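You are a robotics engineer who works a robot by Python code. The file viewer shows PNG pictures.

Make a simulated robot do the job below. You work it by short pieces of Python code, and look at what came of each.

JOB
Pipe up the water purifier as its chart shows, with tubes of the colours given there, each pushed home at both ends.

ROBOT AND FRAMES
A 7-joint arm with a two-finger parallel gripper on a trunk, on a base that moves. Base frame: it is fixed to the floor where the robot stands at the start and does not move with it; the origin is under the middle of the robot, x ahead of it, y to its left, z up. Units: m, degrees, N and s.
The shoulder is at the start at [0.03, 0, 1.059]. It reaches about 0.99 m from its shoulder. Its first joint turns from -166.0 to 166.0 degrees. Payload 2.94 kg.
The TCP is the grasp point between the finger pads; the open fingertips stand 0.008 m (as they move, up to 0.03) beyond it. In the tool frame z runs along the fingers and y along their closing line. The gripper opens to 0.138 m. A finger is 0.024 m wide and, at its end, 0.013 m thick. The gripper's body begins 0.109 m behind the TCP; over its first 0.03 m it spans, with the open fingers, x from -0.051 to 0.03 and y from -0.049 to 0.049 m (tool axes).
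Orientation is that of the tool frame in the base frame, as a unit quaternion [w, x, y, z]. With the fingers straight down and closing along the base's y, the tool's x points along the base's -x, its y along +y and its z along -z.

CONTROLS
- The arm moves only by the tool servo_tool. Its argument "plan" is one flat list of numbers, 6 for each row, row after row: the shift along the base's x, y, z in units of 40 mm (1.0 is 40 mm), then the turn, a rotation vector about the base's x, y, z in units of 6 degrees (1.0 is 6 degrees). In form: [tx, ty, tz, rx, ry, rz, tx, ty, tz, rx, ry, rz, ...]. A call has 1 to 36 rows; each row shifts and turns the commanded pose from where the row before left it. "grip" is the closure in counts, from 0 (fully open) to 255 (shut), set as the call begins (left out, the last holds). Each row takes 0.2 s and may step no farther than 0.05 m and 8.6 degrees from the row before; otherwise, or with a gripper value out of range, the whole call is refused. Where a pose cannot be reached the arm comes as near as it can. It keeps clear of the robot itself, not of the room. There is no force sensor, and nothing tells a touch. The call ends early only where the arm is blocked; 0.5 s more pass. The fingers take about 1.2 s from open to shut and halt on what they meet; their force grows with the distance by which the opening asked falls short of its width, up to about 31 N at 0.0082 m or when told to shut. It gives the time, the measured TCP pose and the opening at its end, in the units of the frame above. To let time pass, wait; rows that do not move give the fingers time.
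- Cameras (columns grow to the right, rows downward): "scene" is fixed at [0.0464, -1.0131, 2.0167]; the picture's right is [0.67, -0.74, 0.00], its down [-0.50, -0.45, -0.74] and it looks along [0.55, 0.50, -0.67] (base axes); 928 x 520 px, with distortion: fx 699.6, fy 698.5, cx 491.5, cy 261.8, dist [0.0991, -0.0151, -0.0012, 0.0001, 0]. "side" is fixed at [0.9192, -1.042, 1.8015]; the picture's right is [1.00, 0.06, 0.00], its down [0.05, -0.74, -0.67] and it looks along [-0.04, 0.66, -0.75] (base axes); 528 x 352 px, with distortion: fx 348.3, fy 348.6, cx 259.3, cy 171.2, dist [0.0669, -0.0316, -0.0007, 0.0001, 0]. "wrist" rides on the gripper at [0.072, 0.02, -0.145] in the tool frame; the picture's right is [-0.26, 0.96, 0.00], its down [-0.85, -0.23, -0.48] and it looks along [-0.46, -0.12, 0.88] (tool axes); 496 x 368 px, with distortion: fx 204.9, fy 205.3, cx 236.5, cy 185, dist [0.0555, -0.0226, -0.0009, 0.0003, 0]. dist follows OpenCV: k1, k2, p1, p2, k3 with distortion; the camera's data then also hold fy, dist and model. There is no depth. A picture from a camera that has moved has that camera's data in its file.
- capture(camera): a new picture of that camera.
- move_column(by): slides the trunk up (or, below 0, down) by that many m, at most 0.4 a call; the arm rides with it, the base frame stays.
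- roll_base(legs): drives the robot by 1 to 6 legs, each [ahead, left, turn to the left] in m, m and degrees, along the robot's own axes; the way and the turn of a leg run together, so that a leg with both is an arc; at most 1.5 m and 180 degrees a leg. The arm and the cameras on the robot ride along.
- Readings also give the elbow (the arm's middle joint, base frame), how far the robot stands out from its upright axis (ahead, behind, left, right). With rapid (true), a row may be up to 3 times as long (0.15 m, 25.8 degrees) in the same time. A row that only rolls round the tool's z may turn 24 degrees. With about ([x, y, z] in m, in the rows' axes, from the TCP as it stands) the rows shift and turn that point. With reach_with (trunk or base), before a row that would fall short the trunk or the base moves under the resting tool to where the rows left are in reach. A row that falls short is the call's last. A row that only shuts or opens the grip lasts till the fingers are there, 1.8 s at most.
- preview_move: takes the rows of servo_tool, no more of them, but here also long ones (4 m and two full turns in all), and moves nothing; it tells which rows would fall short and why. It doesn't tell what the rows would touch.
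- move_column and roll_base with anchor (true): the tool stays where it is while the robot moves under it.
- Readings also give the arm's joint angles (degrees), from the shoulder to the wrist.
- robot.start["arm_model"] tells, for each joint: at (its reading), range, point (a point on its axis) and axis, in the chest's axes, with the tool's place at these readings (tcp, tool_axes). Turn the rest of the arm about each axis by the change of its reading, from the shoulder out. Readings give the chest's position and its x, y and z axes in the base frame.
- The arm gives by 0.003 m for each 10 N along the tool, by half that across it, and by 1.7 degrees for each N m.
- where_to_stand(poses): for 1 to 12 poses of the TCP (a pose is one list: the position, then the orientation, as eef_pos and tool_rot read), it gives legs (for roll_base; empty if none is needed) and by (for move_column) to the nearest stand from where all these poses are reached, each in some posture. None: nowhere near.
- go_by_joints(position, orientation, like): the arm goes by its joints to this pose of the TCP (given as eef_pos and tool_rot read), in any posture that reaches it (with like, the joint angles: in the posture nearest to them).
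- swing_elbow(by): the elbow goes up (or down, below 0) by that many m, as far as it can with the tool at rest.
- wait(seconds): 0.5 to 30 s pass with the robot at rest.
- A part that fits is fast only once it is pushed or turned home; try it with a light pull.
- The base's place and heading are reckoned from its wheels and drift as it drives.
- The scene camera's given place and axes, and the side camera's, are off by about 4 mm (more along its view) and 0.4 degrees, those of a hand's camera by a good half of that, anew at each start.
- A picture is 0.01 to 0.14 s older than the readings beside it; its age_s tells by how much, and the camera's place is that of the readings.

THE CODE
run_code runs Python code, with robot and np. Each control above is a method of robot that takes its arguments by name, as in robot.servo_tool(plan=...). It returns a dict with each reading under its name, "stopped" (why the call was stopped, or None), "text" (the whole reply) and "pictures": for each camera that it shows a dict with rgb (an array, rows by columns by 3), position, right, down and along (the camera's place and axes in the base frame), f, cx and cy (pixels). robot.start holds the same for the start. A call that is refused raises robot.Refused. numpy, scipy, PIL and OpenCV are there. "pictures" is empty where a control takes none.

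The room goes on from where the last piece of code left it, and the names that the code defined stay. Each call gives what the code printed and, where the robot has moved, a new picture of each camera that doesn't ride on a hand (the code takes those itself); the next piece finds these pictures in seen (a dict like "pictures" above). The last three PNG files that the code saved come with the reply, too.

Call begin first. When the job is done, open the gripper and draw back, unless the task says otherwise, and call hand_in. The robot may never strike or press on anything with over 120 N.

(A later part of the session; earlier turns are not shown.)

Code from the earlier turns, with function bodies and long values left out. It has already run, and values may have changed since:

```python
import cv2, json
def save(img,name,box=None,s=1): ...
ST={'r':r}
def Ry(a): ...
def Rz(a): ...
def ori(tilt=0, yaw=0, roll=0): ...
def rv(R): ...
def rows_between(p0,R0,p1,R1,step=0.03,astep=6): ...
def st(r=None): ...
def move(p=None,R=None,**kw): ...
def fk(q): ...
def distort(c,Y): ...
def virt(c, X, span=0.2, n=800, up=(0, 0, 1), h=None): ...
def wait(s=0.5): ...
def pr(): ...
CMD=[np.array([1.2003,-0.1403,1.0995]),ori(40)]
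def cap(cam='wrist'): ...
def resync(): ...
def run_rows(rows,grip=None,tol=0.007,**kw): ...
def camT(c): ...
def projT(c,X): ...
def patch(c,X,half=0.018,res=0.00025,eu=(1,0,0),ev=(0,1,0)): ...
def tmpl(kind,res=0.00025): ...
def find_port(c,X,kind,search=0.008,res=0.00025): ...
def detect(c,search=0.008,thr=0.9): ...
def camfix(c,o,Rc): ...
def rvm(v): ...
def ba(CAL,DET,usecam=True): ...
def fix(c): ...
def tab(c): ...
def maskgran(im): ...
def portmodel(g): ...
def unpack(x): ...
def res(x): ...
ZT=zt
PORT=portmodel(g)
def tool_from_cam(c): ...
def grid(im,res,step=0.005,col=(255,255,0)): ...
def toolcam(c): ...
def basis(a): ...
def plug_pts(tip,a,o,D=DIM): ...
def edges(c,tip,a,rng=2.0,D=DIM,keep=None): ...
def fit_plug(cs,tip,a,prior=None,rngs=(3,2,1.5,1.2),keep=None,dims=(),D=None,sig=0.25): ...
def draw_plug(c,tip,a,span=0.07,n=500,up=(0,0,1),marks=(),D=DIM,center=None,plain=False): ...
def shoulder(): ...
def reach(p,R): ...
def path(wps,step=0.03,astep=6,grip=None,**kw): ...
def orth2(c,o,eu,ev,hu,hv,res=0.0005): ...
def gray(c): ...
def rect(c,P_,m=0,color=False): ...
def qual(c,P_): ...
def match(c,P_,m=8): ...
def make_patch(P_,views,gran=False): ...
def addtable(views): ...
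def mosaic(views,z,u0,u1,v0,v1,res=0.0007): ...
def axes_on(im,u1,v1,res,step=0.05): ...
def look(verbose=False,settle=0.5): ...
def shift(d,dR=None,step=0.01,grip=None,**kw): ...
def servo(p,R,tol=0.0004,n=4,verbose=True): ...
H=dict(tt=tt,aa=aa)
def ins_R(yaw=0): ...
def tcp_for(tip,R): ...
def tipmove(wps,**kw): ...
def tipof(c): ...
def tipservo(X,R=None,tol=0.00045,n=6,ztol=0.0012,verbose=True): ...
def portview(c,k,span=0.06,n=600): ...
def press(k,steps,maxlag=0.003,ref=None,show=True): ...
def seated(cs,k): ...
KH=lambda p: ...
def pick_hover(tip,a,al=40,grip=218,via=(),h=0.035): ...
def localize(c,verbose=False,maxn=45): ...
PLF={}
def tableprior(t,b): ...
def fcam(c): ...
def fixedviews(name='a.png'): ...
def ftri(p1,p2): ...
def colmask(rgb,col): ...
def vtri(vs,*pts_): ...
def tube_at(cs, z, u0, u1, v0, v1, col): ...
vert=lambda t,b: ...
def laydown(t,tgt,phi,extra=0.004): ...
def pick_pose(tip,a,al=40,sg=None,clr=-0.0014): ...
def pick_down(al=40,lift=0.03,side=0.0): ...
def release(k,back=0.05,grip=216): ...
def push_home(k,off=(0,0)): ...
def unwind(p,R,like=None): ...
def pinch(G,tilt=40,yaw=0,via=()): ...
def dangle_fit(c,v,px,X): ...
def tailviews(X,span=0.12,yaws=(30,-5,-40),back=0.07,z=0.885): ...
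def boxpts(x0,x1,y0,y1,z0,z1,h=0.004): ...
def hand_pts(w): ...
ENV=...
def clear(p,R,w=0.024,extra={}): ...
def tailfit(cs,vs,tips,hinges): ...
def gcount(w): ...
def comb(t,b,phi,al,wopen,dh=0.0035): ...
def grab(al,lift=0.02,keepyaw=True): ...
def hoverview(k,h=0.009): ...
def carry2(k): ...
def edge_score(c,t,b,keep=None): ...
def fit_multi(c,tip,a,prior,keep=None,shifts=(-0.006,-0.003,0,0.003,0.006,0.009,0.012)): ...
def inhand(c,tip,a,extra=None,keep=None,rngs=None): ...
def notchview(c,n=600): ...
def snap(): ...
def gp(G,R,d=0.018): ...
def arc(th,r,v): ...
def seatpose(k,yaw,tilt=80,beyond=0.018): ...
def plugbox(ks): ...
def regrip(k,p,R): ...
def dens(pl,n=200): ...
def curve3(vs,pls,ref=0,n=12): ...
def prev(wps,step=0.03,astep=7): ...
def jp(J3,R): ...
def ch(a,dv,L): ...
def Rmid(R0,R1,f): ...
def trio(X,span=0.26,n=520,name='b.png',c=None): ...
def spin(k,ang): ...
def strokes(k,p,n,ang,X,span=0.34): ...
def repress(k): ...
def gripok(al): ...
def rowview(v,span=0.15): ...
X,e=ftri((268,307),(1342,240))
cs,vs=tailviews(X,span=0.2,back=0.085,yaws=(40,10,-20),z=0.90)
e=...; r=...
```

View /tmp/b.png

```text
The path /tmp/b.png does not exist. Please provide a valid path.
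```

```python
save(np.hstack([v['rgb'] for v in vs]),'b.png')
print(np.round(ST['c']['p'],3))
```

```text
[1.164 0.334 0.901]
at 1535 s; pictures: b.png
```

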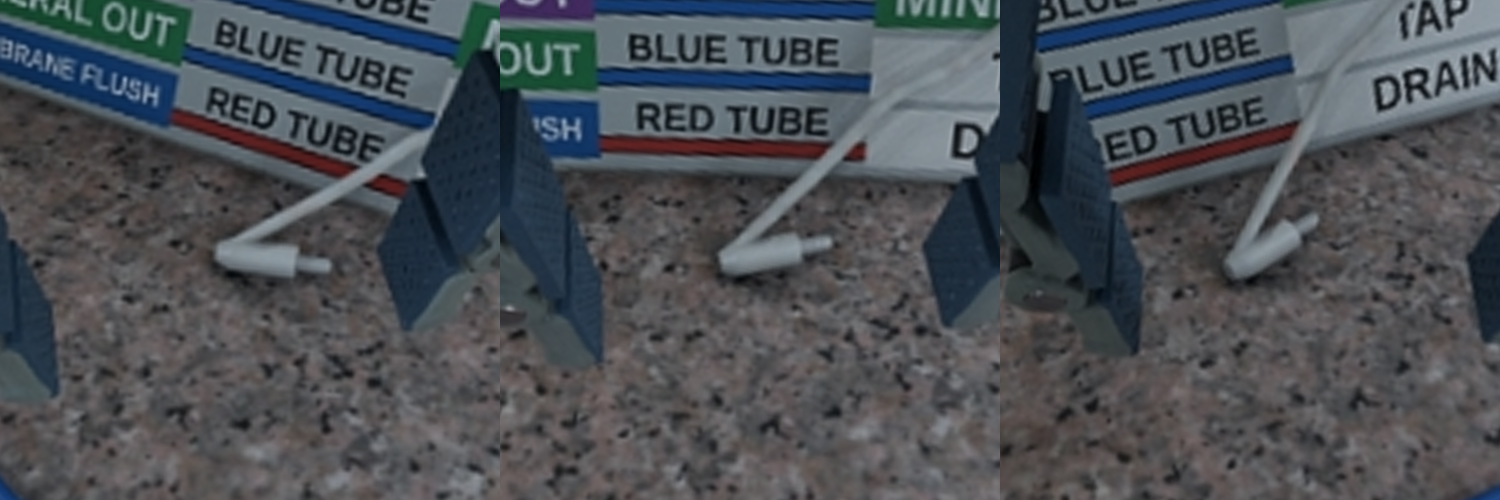

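```python
pl=[[(225,246),(300,209),(360,176),(420,140),(450,120)],[(732,250),(790,196),(850,134),(885,103),(940,68)],[(1237,258),(1275,185),(1310,122),(1342,65),(1375,38)]]
cv=curve3(vs,pl,1,10);print(cv.round(4))
tM,bM=r
for tilt,yaw in [(40,0),(30,10),(20,15),(15,20)]:
    G=cv[5,:3];Rg=ori(tilt,yaw);pg=G-Rg@[0,0,0.012];print(tilt,yaw,reach(pg,Rg),clear(pg,Rg,0.03))
```

```text
[[ 1.2461  0.3218  0.8129  0.7393]
 [ 1.2522  0.3132  0.8188  0.8193]
 [ 1.2586  0.3047  0.8244  0.7858]
 [ 1.2648  0.2963  0.8304  1.3443]
 [ 1.2697  0.2885  0.8379  3.1021]
 [ 1.2748  0.2807  0.8449  4.7088]
 [ 1.2788  0.2727  0.8521  3.6365]
 [ 1.282   0.2646  0.8592  0.7409]
 [ 1.2771  0.2573  0.8702  2.3931]
 [ 1.2733  0.2504  0.8799 20.6006]]
40 0 0.6143906367684412 {'finger': '25 chart, table 24', 'body': '146 chart, table 116', 'cam': '191 chart, table 85'}
30 10 0.6254779226537264 {'finger': '20 chart, table 24', 'body': '124 chart, table 132', 'cam': '184 chart, table 115'}
20 15 0.6591486874817802 {'finger': '18 chart, table 25', 'body': '104 chart, table 146', 'cam': '173 chart, table 144'}
15 20 0.6783903423762206 {'finger': '16 chart, table 25', 'body': '92 chart, table 152', 'cam': '165 chart, table 157'}
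at 1535 s; pictures: none, as the robot has not moved
```

```python
print(shoulder())
G=np.array([1.2665,0.2935,0.8335])
for tilt,yaw in [(35,-59),(45,-59),(35,-45),(45,-45),(25,-50)]:
    pg,Rg=gp(G,ori(tilt,yaw),0.019);print(tilt,yaw,pg.round(3),'%.3f'%reach(pg,Rg),clear(pg,Rg,0.022))
for hg,phi in [((1.22,0.22),150),((1.22,0.20),160),((1.21,0.20),180),((1.22,0.24),140),((1.22,0.26),140)]:
    a_=np.array([np.cos(np.radians(phi)),np.sin(np.radians(phi)),0]);tp=np.r_[hg,ZT+0.0066]+0.0465*a_
    pp,Rp=pick_pose(tp,a_,10);print(hg,phi,'%.3f'%reach(pp,Rp),clear(pp,Rp,0.03))
st()
```

```text
[ 0.6661 -0.155   1.1401]
35 -59 [1.261 0.303 0.849] 0.787 {'finger': '20 chart, table 18', 'body': '89 chart, table 119', 'cam': '112 chart, table 95'}
45 -59 [1.26  0.305 0.847] 0.803 {'finger': '20 chart, table 18', 'body': '90 chart, table 100', 'cam': '106 chart, table 63'}
35 -45 [1.259 0.301 0.849] 0.747 {'finger': '21 chart, table 18', 'body': '104 chart, table 119', 'cam': '137 chart, table 95'}
45 -45 [1.257 0.303 0.847] 0.755 {'finger': '22 chart, table 18', 'body': '111 chart, table 100', 'cam': '137 chart, table 63'}
25 -50 [1.261 0.3   0.851] 0.754 {'finger': '19 chart, table 19', 'body': '89 chart, table 135', 'cam': '126 chart, table 125'}
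(1.22, 0.22) 150 0.686 {'finger': '61 chart, table 0', 'body': '83 chart, table 131', 'cam': '146 chart, table 167'}
(1.22, 0.2) 160 0.680 {'finger': '65 chart, table 0', 'body': '83 chart, table 131', 'cam': '154 chart, table 167'}
(1.21, 0.2) 180 0.679 {'finger': '82 chart, table 0', 'body': '97 chart, table 131', 'cam': '178 chart, table 167'}
(1.22, 0.24) 140 0.691 {'finger': '57 chart, table 0', 'body': '82 chart, table 131', 'cam': '138 chart, table 167'}
(1.22, 0.26) 140 0.702 {'finger': '57 chart, table 0', 'body': '82 chart, table 131', 'cam': '138 chart, table 167'}
t 1535.2 p [1.1646 0.3347 0.9012] z [ 0.243 -0.087 -0.966] y [0.342 0.94  0.002] w 0.0834 q [-60.1, 65.1, -25.8, 50.6, 10.5, 61.7, 65.6] chest z 1.1401
at 1535 s; pictures: none, as the robot has not moved
```

```python
G=np.array([1.270,0.288,0.8385]);tb=np.array([0.42,-0.68,0.60]);tb/=np.linalg.norm(tb)
def across(z,tb):
    z=np.array(z,float);z/=np.linalg.norm(z);y=np.cross(z,tb);y/=np.linalg.norm(y)
    if y[1]<0: y=-y
    return np.stack([np.cross(y,z),y,z],1)
Rg=across(ori(28,0)[:,2],tb);pg,_=gp(G,Rg,0.018)
print(Rg.round(2),reach(pg,Rg),clear(pg,Rg,0.022,plugbox([(tM,bM)]) if False else {}))
X=hand_pts(0.022)['finger']@Rg.T+pg;ax=np.linspace(0,0.0465,20)[:,None];P=tM-ax*bM
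print('to plug axis',np.linalg.norm(X[:,None]-P[None],axis=2).min())
path([(pg-0.06*Rg[:,2],Rg)],grip=gcount(0.022));c=look(True)
v=virt(c,G,0.14,600);im=v['rgb'].copy()
for q in projT(v,np.vstack([cv[:8,:3],G])): cv2.circle(im,tuple(int(x) for x in q),3,(255,255,0),1)
save(im,'b.png')
```

```text
[[-0.61  0.64  0.47]
 [ 0.72  0.69  0.  ]
 [-0.33  0.34 -0.88]] 0.6458982895331519 {'finger': '22 chart, table 17', 'body': '121 chart, table 121', 'cam': '166 chart, table 136'}
to plug axis 0.012217815427003714
fix n 40 shift [-0.24 -0.19  0.76] [-0.05 -0.01 -0.09] rms 0.68 sd [0.16 0.13 0.17]
at 1537 s; pictures: scene, side, b.png
```

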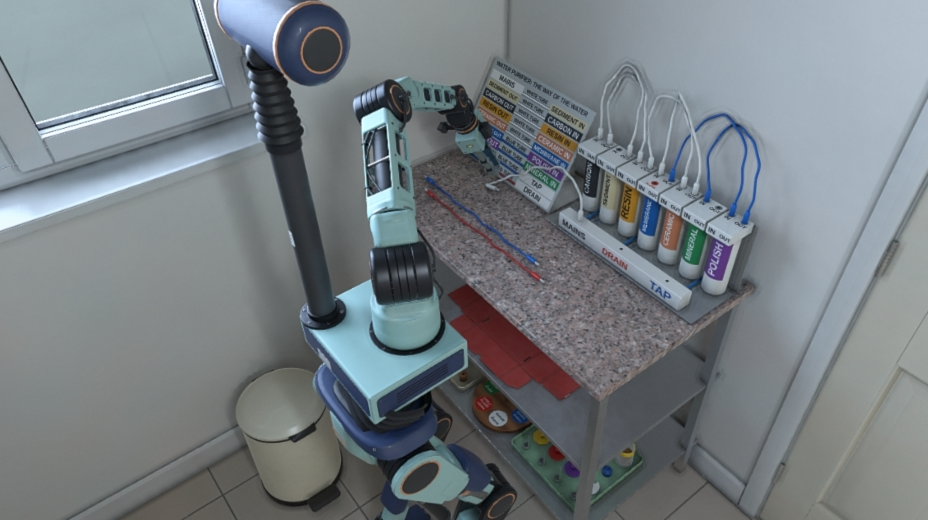

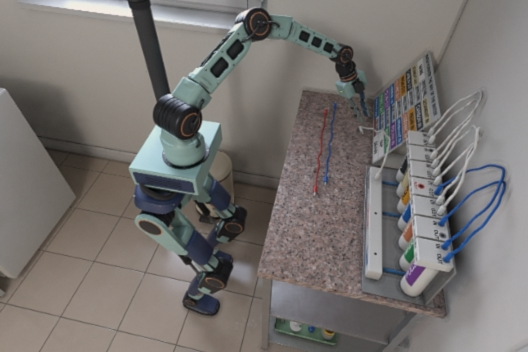

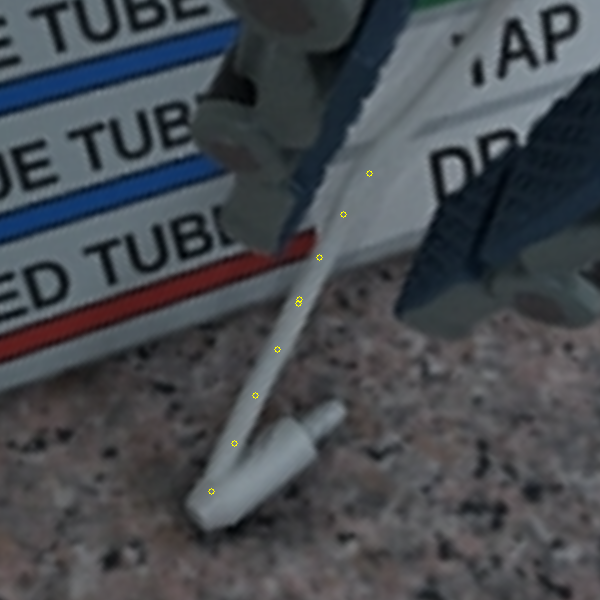

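```python
c=ST['c'];shift(pg-c['p'],step=0.012);c=look();im0=virt(c,G,0.12,500)['rgb']
run_rows([[0]*6]*3,grip=248);w=ST['r']['gripper_width'];print('pinch w',w)
c=look();im1=virt(c,G,0.12,500)['rgb']
if w>0.0043:
    shift([-0.015,-0.01,0.045],step=0.01);wait(1.0);c=look();im2=virt(c,G+[-0.035,0.02,0.01],0.16,500)['rgb']
    save(np.hstack([im0,im1,im2]),'b.png')
else: save(np.hstack([im0,im1]),'b.png')
fixedviews()
```

```text
pinch w 0.0052
at 1545 s; pictures: scene, side, b.png, a.png
```

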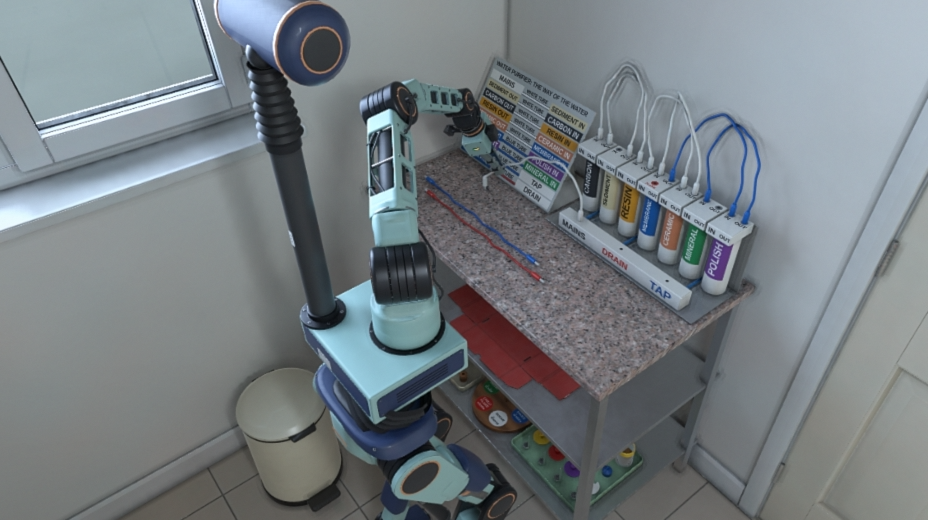

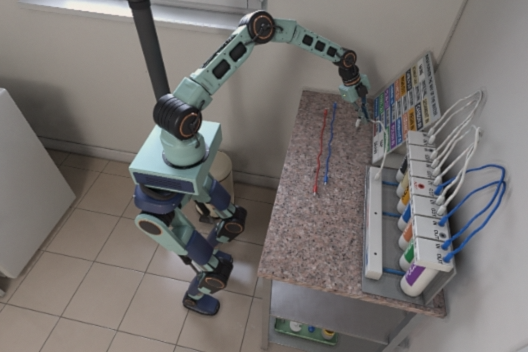

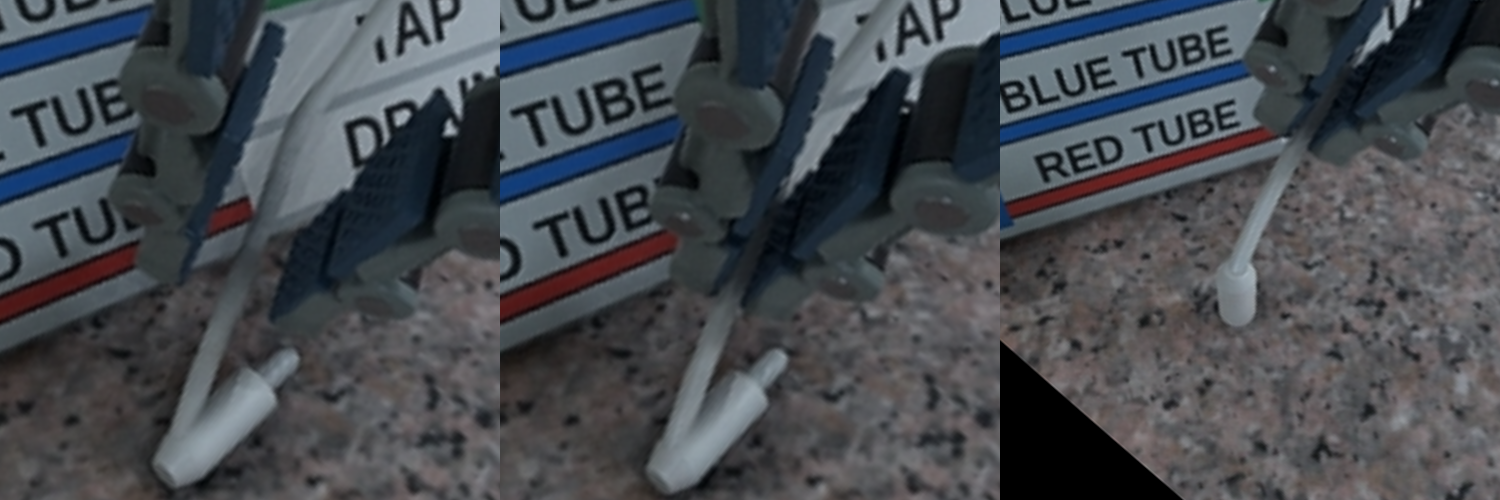

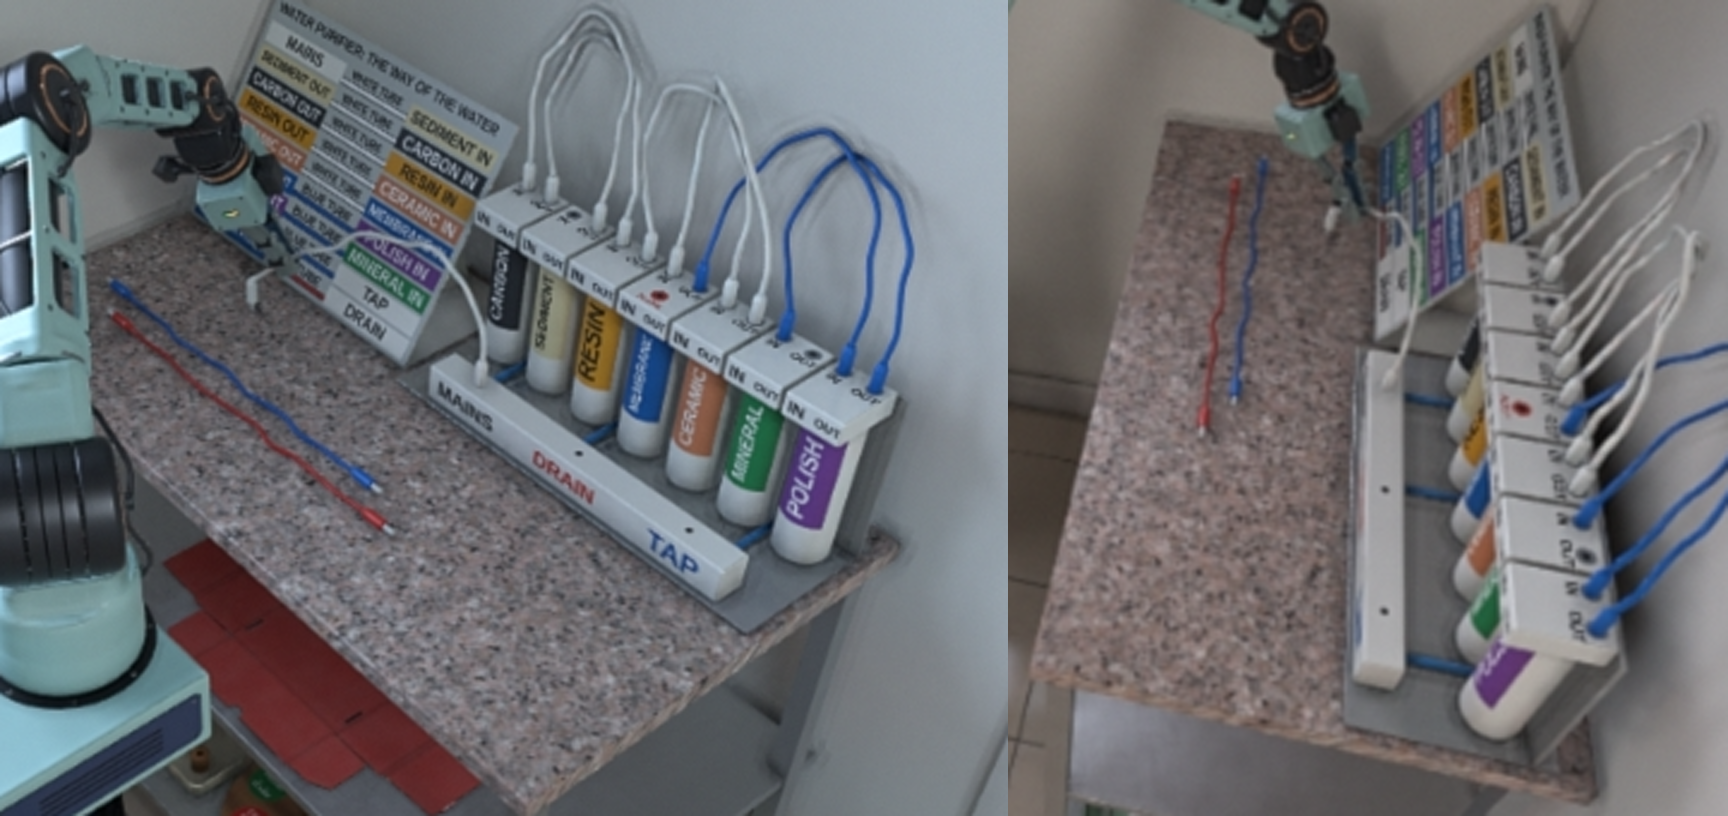

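```python
print(CMD[0])
R2=Rz(15)@Rg
path([(CMD[0]+[-0.03,-0.06,0.008],Rmid(Rg,R2,0.5)),(CMD[0]+[-0.045,-0.135,0.008],R2)],step=0.015);wait(1.5);c=look()
X=CMD[0]+[-0.028,0.028,-0.065];v=virt(c,X,0.16,600);save(v['rgb'],'b.png');fixedviews()
```

```text
[1.2474 0.2789 0.8984]
at 1550 s; pictures: scene, side, b.png, a.png
```

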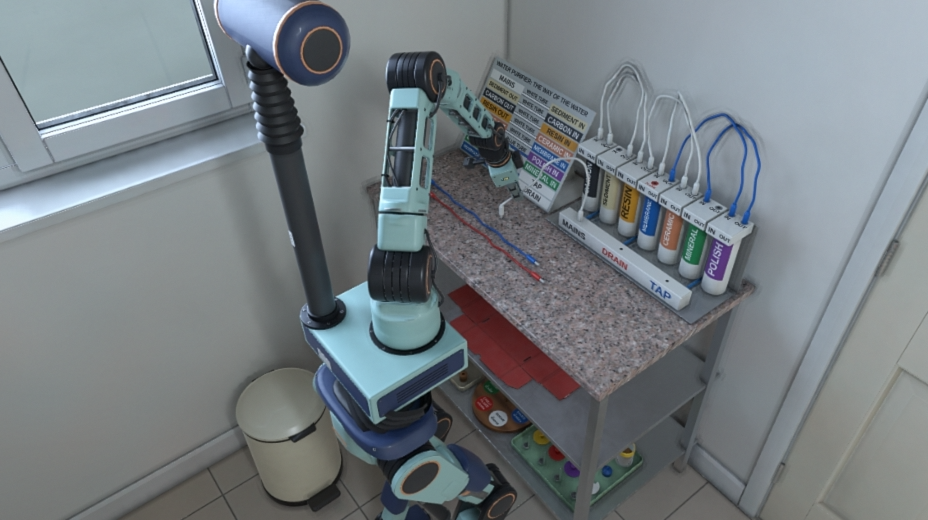

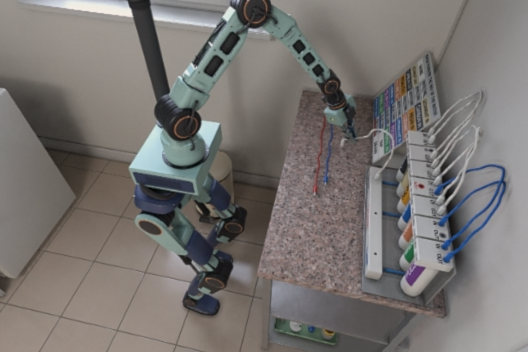

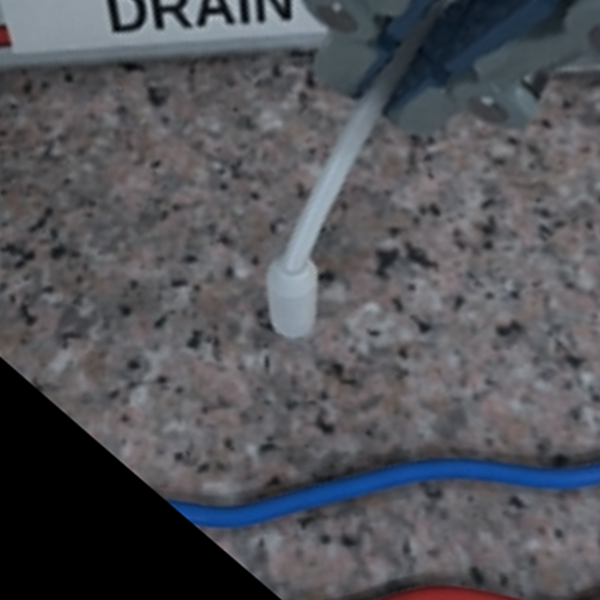

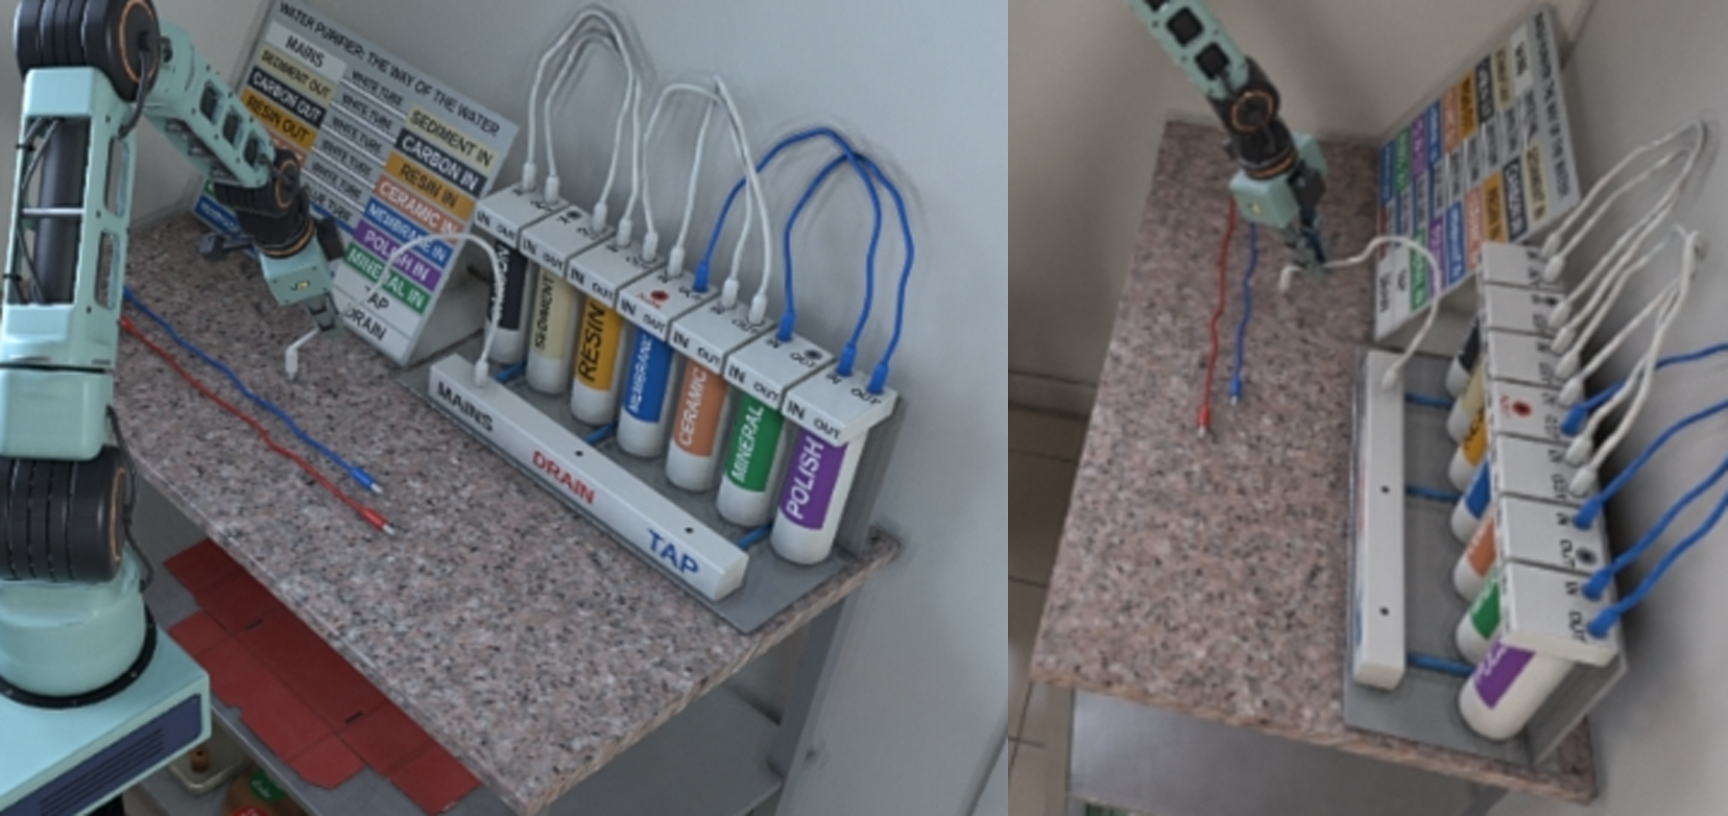

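```python
print(ftri((291,349),(1287,272)),ftri((293,377),(1284,291)))
t=dangle_fit(c,v,(293,300),X)
save(draw_plug(c,t,np.array([0,0,-1.]),0.08,500),'b.png');print(CMD[0])
```

```text
(array([1.1738, 0.1748, 0.8552]), [0.0007, 0.0007]) (array([1.1759, 0.1746, 0.8171]), [0.0021, 0.0021])
[1.1752 0.174  0.8185] [ 0.012   0.0005 -0.9999] 0.5612717074274374 [0.6452 0.1633 1.5912 0.2465 0.2118]
[1.2024 0.1439 0.9064]
at 1550 s; pictures: b.png
```

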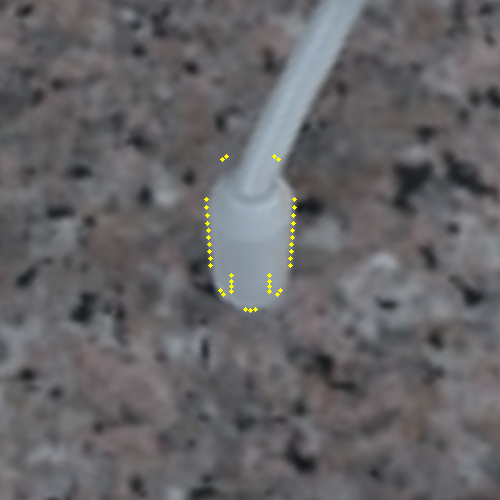

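```python
t0=np.array([1.175,0.174,0.812])
print(clear(CMD[0]+[0.05,-0.002,-0.054],CMD[1],0.025))
laydown(t0,(1.178,0.170),180,extra=-0.003);wait(1.0);c=look();im0=virt(c,[1.21,0.17,0.81],0.16,500)['rgb']
run_rows([[0]*6]*2,grip=gcount(0.012));run_rows([[0]*6]*2,grip=gcount(0.028));wait(1.0);c=look();im1=virt(c,[1.21,0.17,0.81],0.16,500)['rgb']
save(np.hstack([im0,im1]),'b.png');fixedviews()
```

```text
{'finger': '32 chart, table 14', 'body': '119 block, table 119', 'cam': '179 block, table 134'}
at 1559 s; pictures: scene, side, b.png, a.png
```

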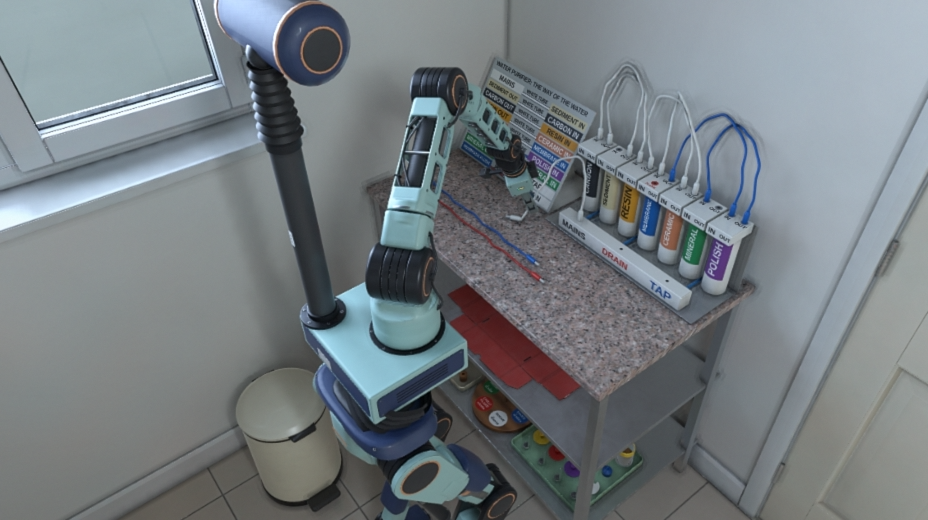

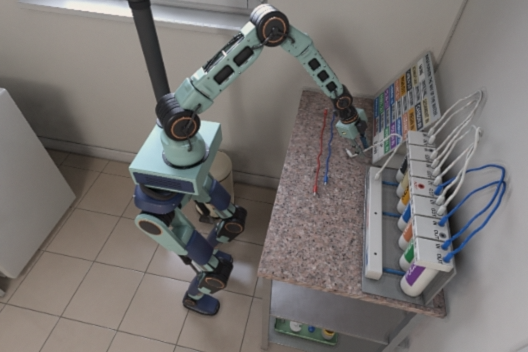

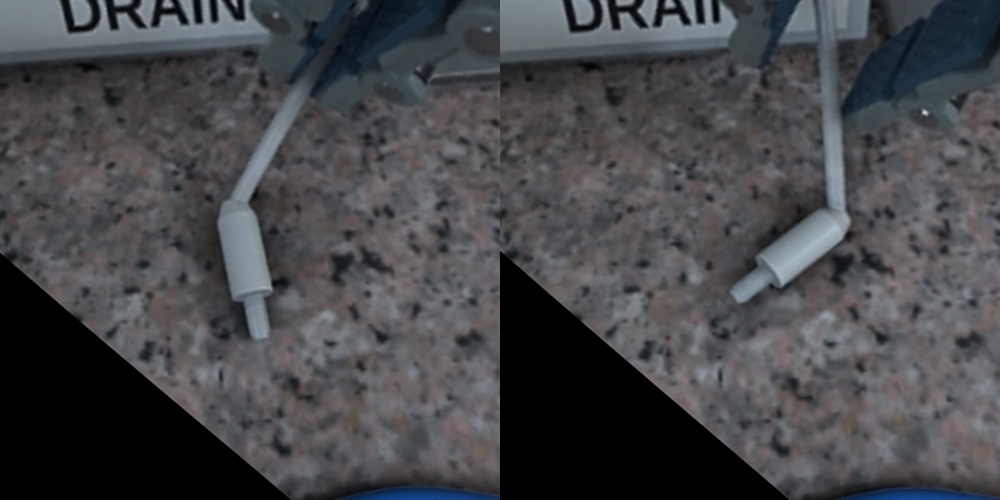

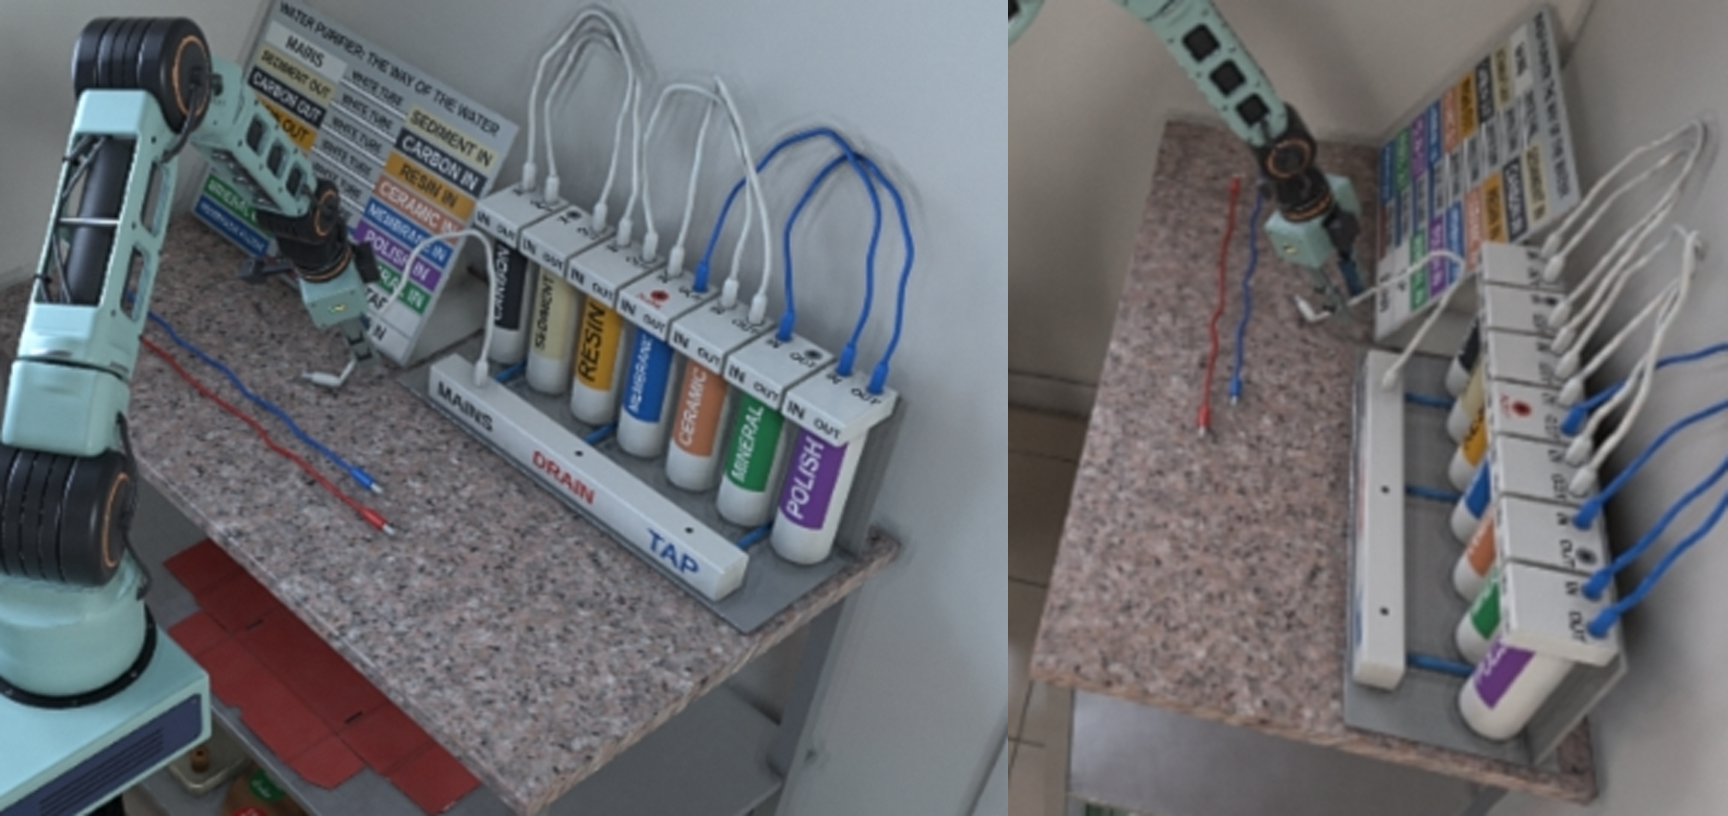

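```python
run_rows([[0]*6]*2,grip=gcount(0.045));shift(-0.06*CMD[1][:,2]+[-0.02,0,0],step=0.012)
cs,vs=tailviews(np.array([1.205,0.15,0.808]),0.16,(20,-15,-45),back=0.075,z=0.89);fixedviews()
```

```text
at 1570 s; pictures: scene, side, b.png, a.png
```

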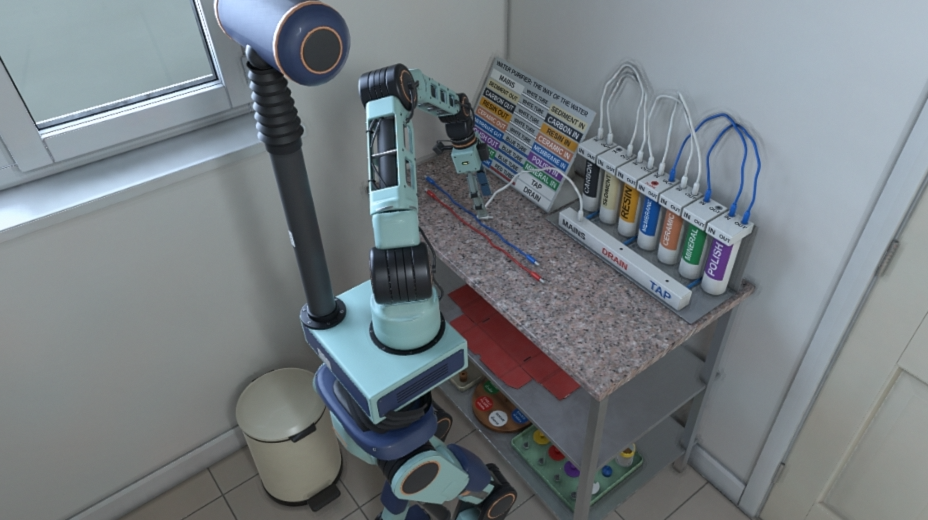

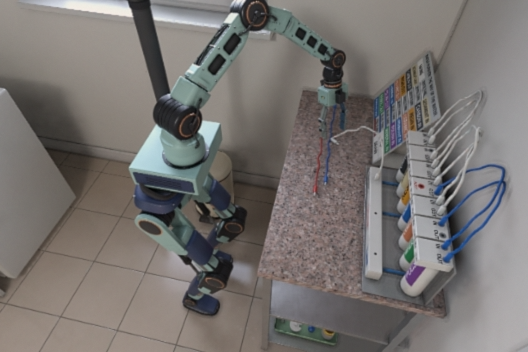

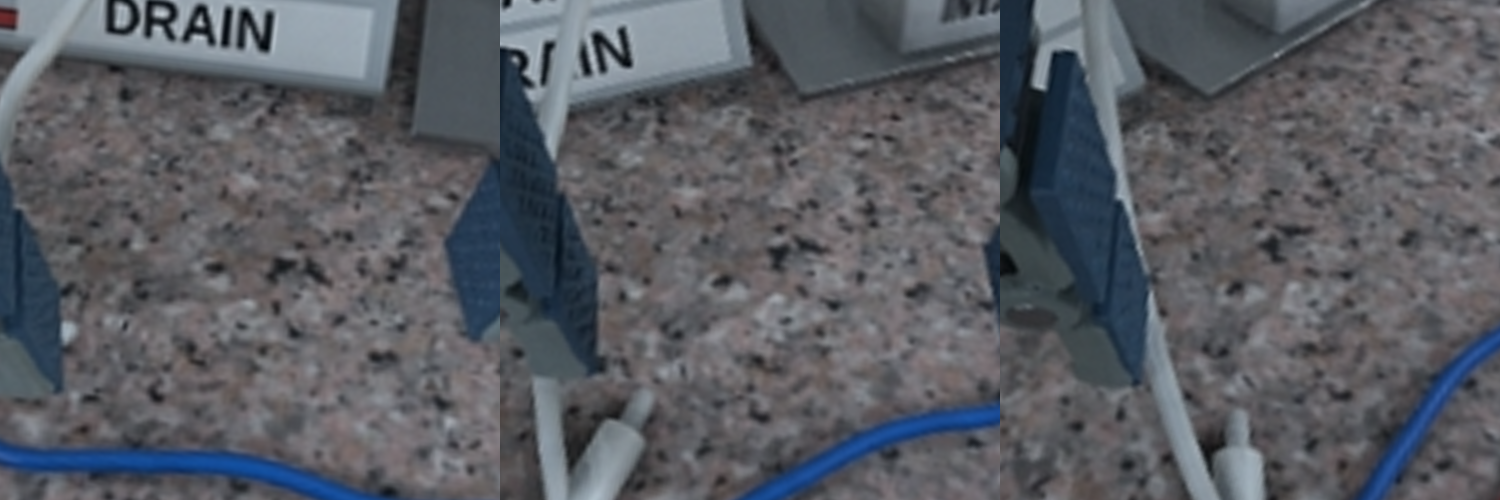

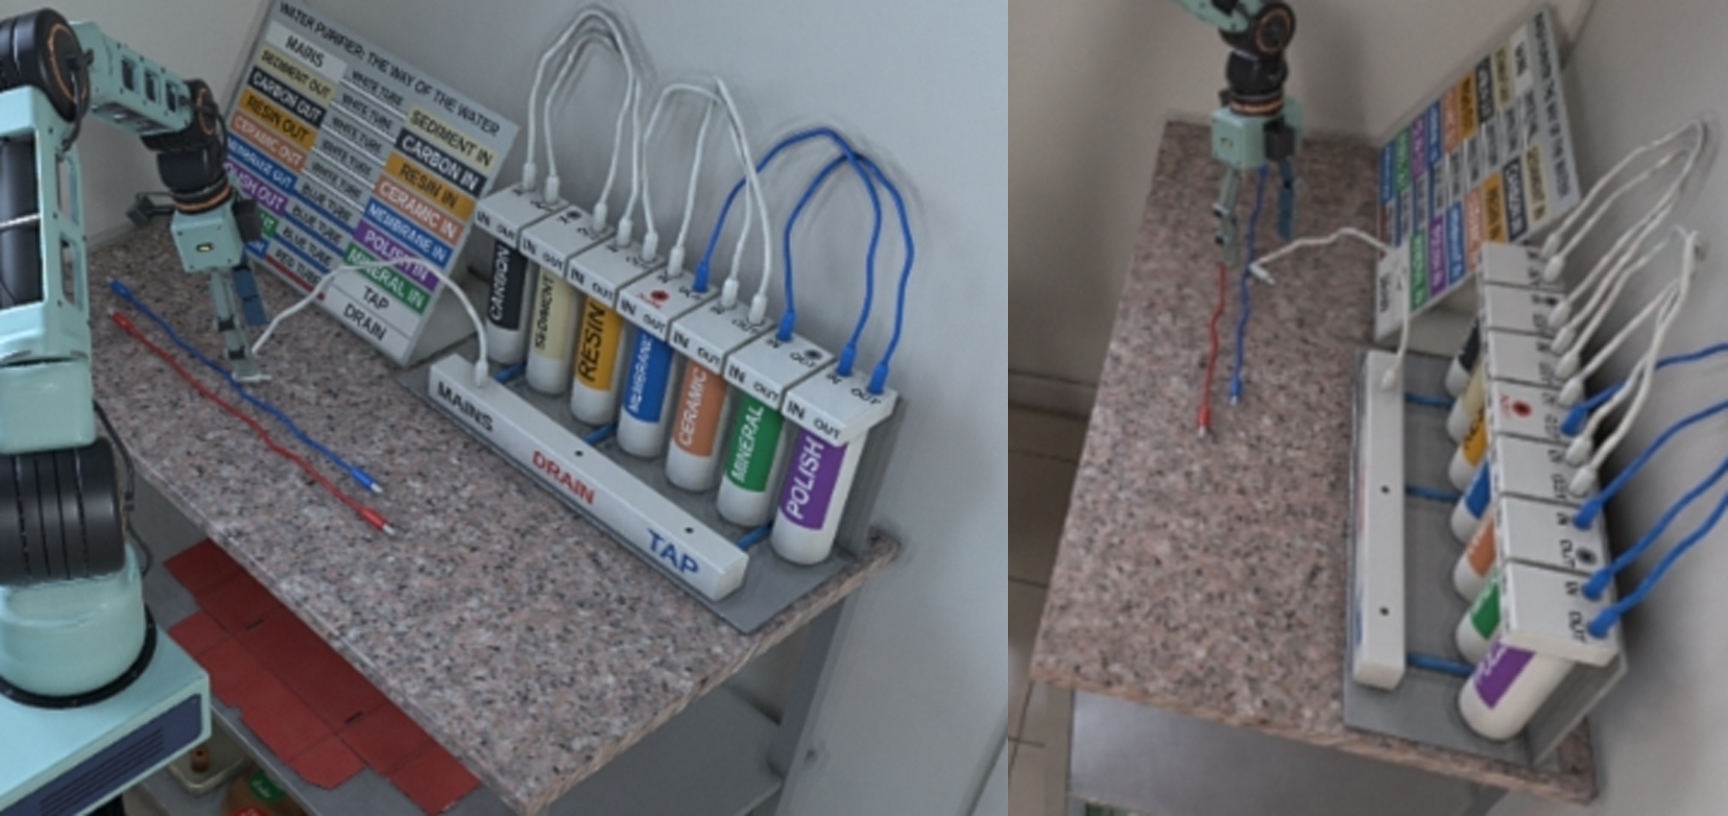

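```python
def heldpose(k,al,dz=-0.014,yaw=0):
    s_,c_=np.sin(np.radians(al)),np.cos(np.radians(al));n_=np.array([-s_,0,c_]);ax=np.array([c_,0,s_])
    h=0.012*s_+0.0285*c_-0.0014-0.0065;tt=n_*h+ax*(ax@[0.012,0,0.0275]+0.0165);R=ori(90-al,yaw)
    return PORT[k]+[0,0,dz]-R@tt,R
for k in ('T','D'):
    for al in (10,15,20,25,40):
        p,R=heldpose(k,al);print(k,al,p.round(3),'%.3f'%reach(p,R),clear(p,R,0.024))
for k,nb in ((11,[10,12]),('F',[6,7])):
    for al in (10,25,40):
        p,R=heldpose(k,al);print(k,al,p.round(3),'%.3f'%reach(p,R),clear(p,R,0.022,plugbox(nb)),clear(p+[0,0,0.012],R,0.022,{}))
print(ENV)
print(PLF['b0R'],PLF['rR'])
print(ftri((238,377),(1250,266)),ftri((268,378),(1272,282)))
```

```text
T 10 [ 1.279 -0.301  0.871] 0.436 {'finger': '3 block, table 53', 'body': '115 block, table 54', 'cam': '137 plate, table -16'}
T 15 [ 1.279 -0.301  0.873] 0.427 {'finger': '3 block, table 53', 'body': '117 block, table 69', 'cam': '144 block, table -0'}
T 20 [ 1.279 -0.301  0.875] 0.422 {'finger': '3 block, table 53', 'body': '120 block, table 81', 'cam': '146 block, table 16'}
T 25 [ 1.279 -0.301  0.877] 0.421 {'finger': '3 block, table 53', 'body': '122 block, table 93', 'cam': '149 block, table 32'}
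T 40 [ 1.28  -0.301  0.881] 0.439 {'finger': '3 block, table 53', 'body': '129 block, table 126', 'cam': '156 block, table 82'}
D 10 [ 1.28  -0.151  0.871] 0.411 {'finger': '3 block, table 53', 'body': '115 block, table 54', 'cam': '137 plate, table -16'}
D 15 [ 1.279 -0.151  0.873] 0.402 {'finger': '3 block, table 53', 'body': '117 block, table 69', 'cam': '143 block, table -0'}
D 20 [ 1.279 -0.151  0.875] 0.397 {'finger': '3 block, table 53', 'body': '120 block, table 81', 'cam': '146 block, table 16'}
D 25 [ 1.279 -0.151  0.877] 0.395 {'finger': '3 block, table 53', 'body': '122 block, table 93', 'cam': '148 block, table 32'}
D 40 [ 1.28  -0.151  0.881] 0.414 {'finger': '3 block, table 53', 'body': '129 block, table 126', 'cam': '155 block, table 82'}
11 10 [ 1.406 -0.309  1.036] 0.499 {'finger': '3 heads, table 217', 'body': '72 heads, table 219', 'cam': '98 heads, table 149'} {'finger': '15 heads, table 229', 'body': '74 heads, table 231', 'cam': '100 heads, table 161'}
11 25 [ 1.405 -0.309  1.041] 0.516 {'finger': '3 heads, table 217', 'body': '83 heads, table 258', 'cam': '109 heads, table 197'} {'finger': '15 heads, table 229', 'body': '90 heads, table 270', 'cam': '114 heads, table 209'}
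11 40 [ 1.406 -0.309  1.046] 0.559 {'finger': '3 heads, table 217', 'body': '97 heads, table 290', 'cam': '122 heads, table 247'} {'finger': '15 heads, table 229', 'body': '107 heads, table 302', 'cam': '129 heads, table 259'}
F 10 [ 1.366 -0.151  1.036] 0.436 {'finger': '3 heads, table 217', 'body': '111 heads, table 219', 'cam': '120 block, table 149'} {'finger': '15 heads, table 229', 'body': '113 heads, table 231', 'cam': '130 block, table 161'}
F 25 [ 1.365 -0.151  1.041] 0.453 {'finger': '3 heads, table 217', 'body': '119 heads, table 258', 'cam': '145 heads, table 197'} {'finger': '15 heads, table 229', 'body': '124 heads, table 270', 'cam': '150 heads, table 209'}
F 40 [ 1.366 -0.151  1.046] 0.499 {'finger': '3 heads, table 217', 'body': '126 heads, table 290', 'cam': '152 heads, table 247'} {'finger': '15 heads, table 229', 'body': '134 heads, table 302', 'cam': '160 heads, table 259'}
{'block': ((1.2818, -0.359, 0.8), (1.32, 0.058, 0.8517)), 'plate': ((1.27, -0.39, 0.8), (1.445, 0.09, 0.806)), 'heads': ((1.364, -0.393, 0.988), (1.445, 0.091, 1.0164)), 'cart': ((1.372, -0.39, 0.8), (1.445, 0.09, 0.99)), 'wall': ((1.505, -2, 0), (2, 2, 3))}
(array([ 1.1321, -0.032 ,  0.8087]), array([ 0.003, -1.   ,  0.   ])) (array([ 1.0993, -0.0876,  0.8086]), array([ 0.0131, -0.9997,  0.0188]))
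(array([1.127 , 0.215 , 0.8162]), [0.0022, 0.0022]) (array([1.1598, 0.2004, 0.8069]), [0.0016, 0.0016])
at 1570 s; pictures: none, as the robot has not moved
```

```python
path([([1.085,0.19,0.93],ori(15,-45)),([1.07,0.12,1.02],ori(10,-10))],step=0.02)
t,b=PLF['b0R']
c=pick_hover(t,b,40,via=[([1.08,0.02,1.04],ori(-5,45)),([1.125,0.01,0.96],ori(-30,85))]);st();fixedviews()
```

```text
fix n 46 shift [-0.62 -1.12  0.92] [-0.03  0.   -0.04] rms 0.73 sd [0.15 0.14 0.1 ]
plug [ 1.1316 -0.0319  0.8086] [-0.0169 -0.9998  0.0068] rms 0.70 [39]
t 1577.4 p [1.1315 0.0109 0.8643] z [-0.001 -0.641 -0.768] y [-1.    -0.001  0.002] w 0.02 q [-42.3, 56.3, -9.8, 82.5, -25.1, 68.5, -39.6] chest z 1.14
at 1577 s; pictures: scene, side, b.png, a.png
```

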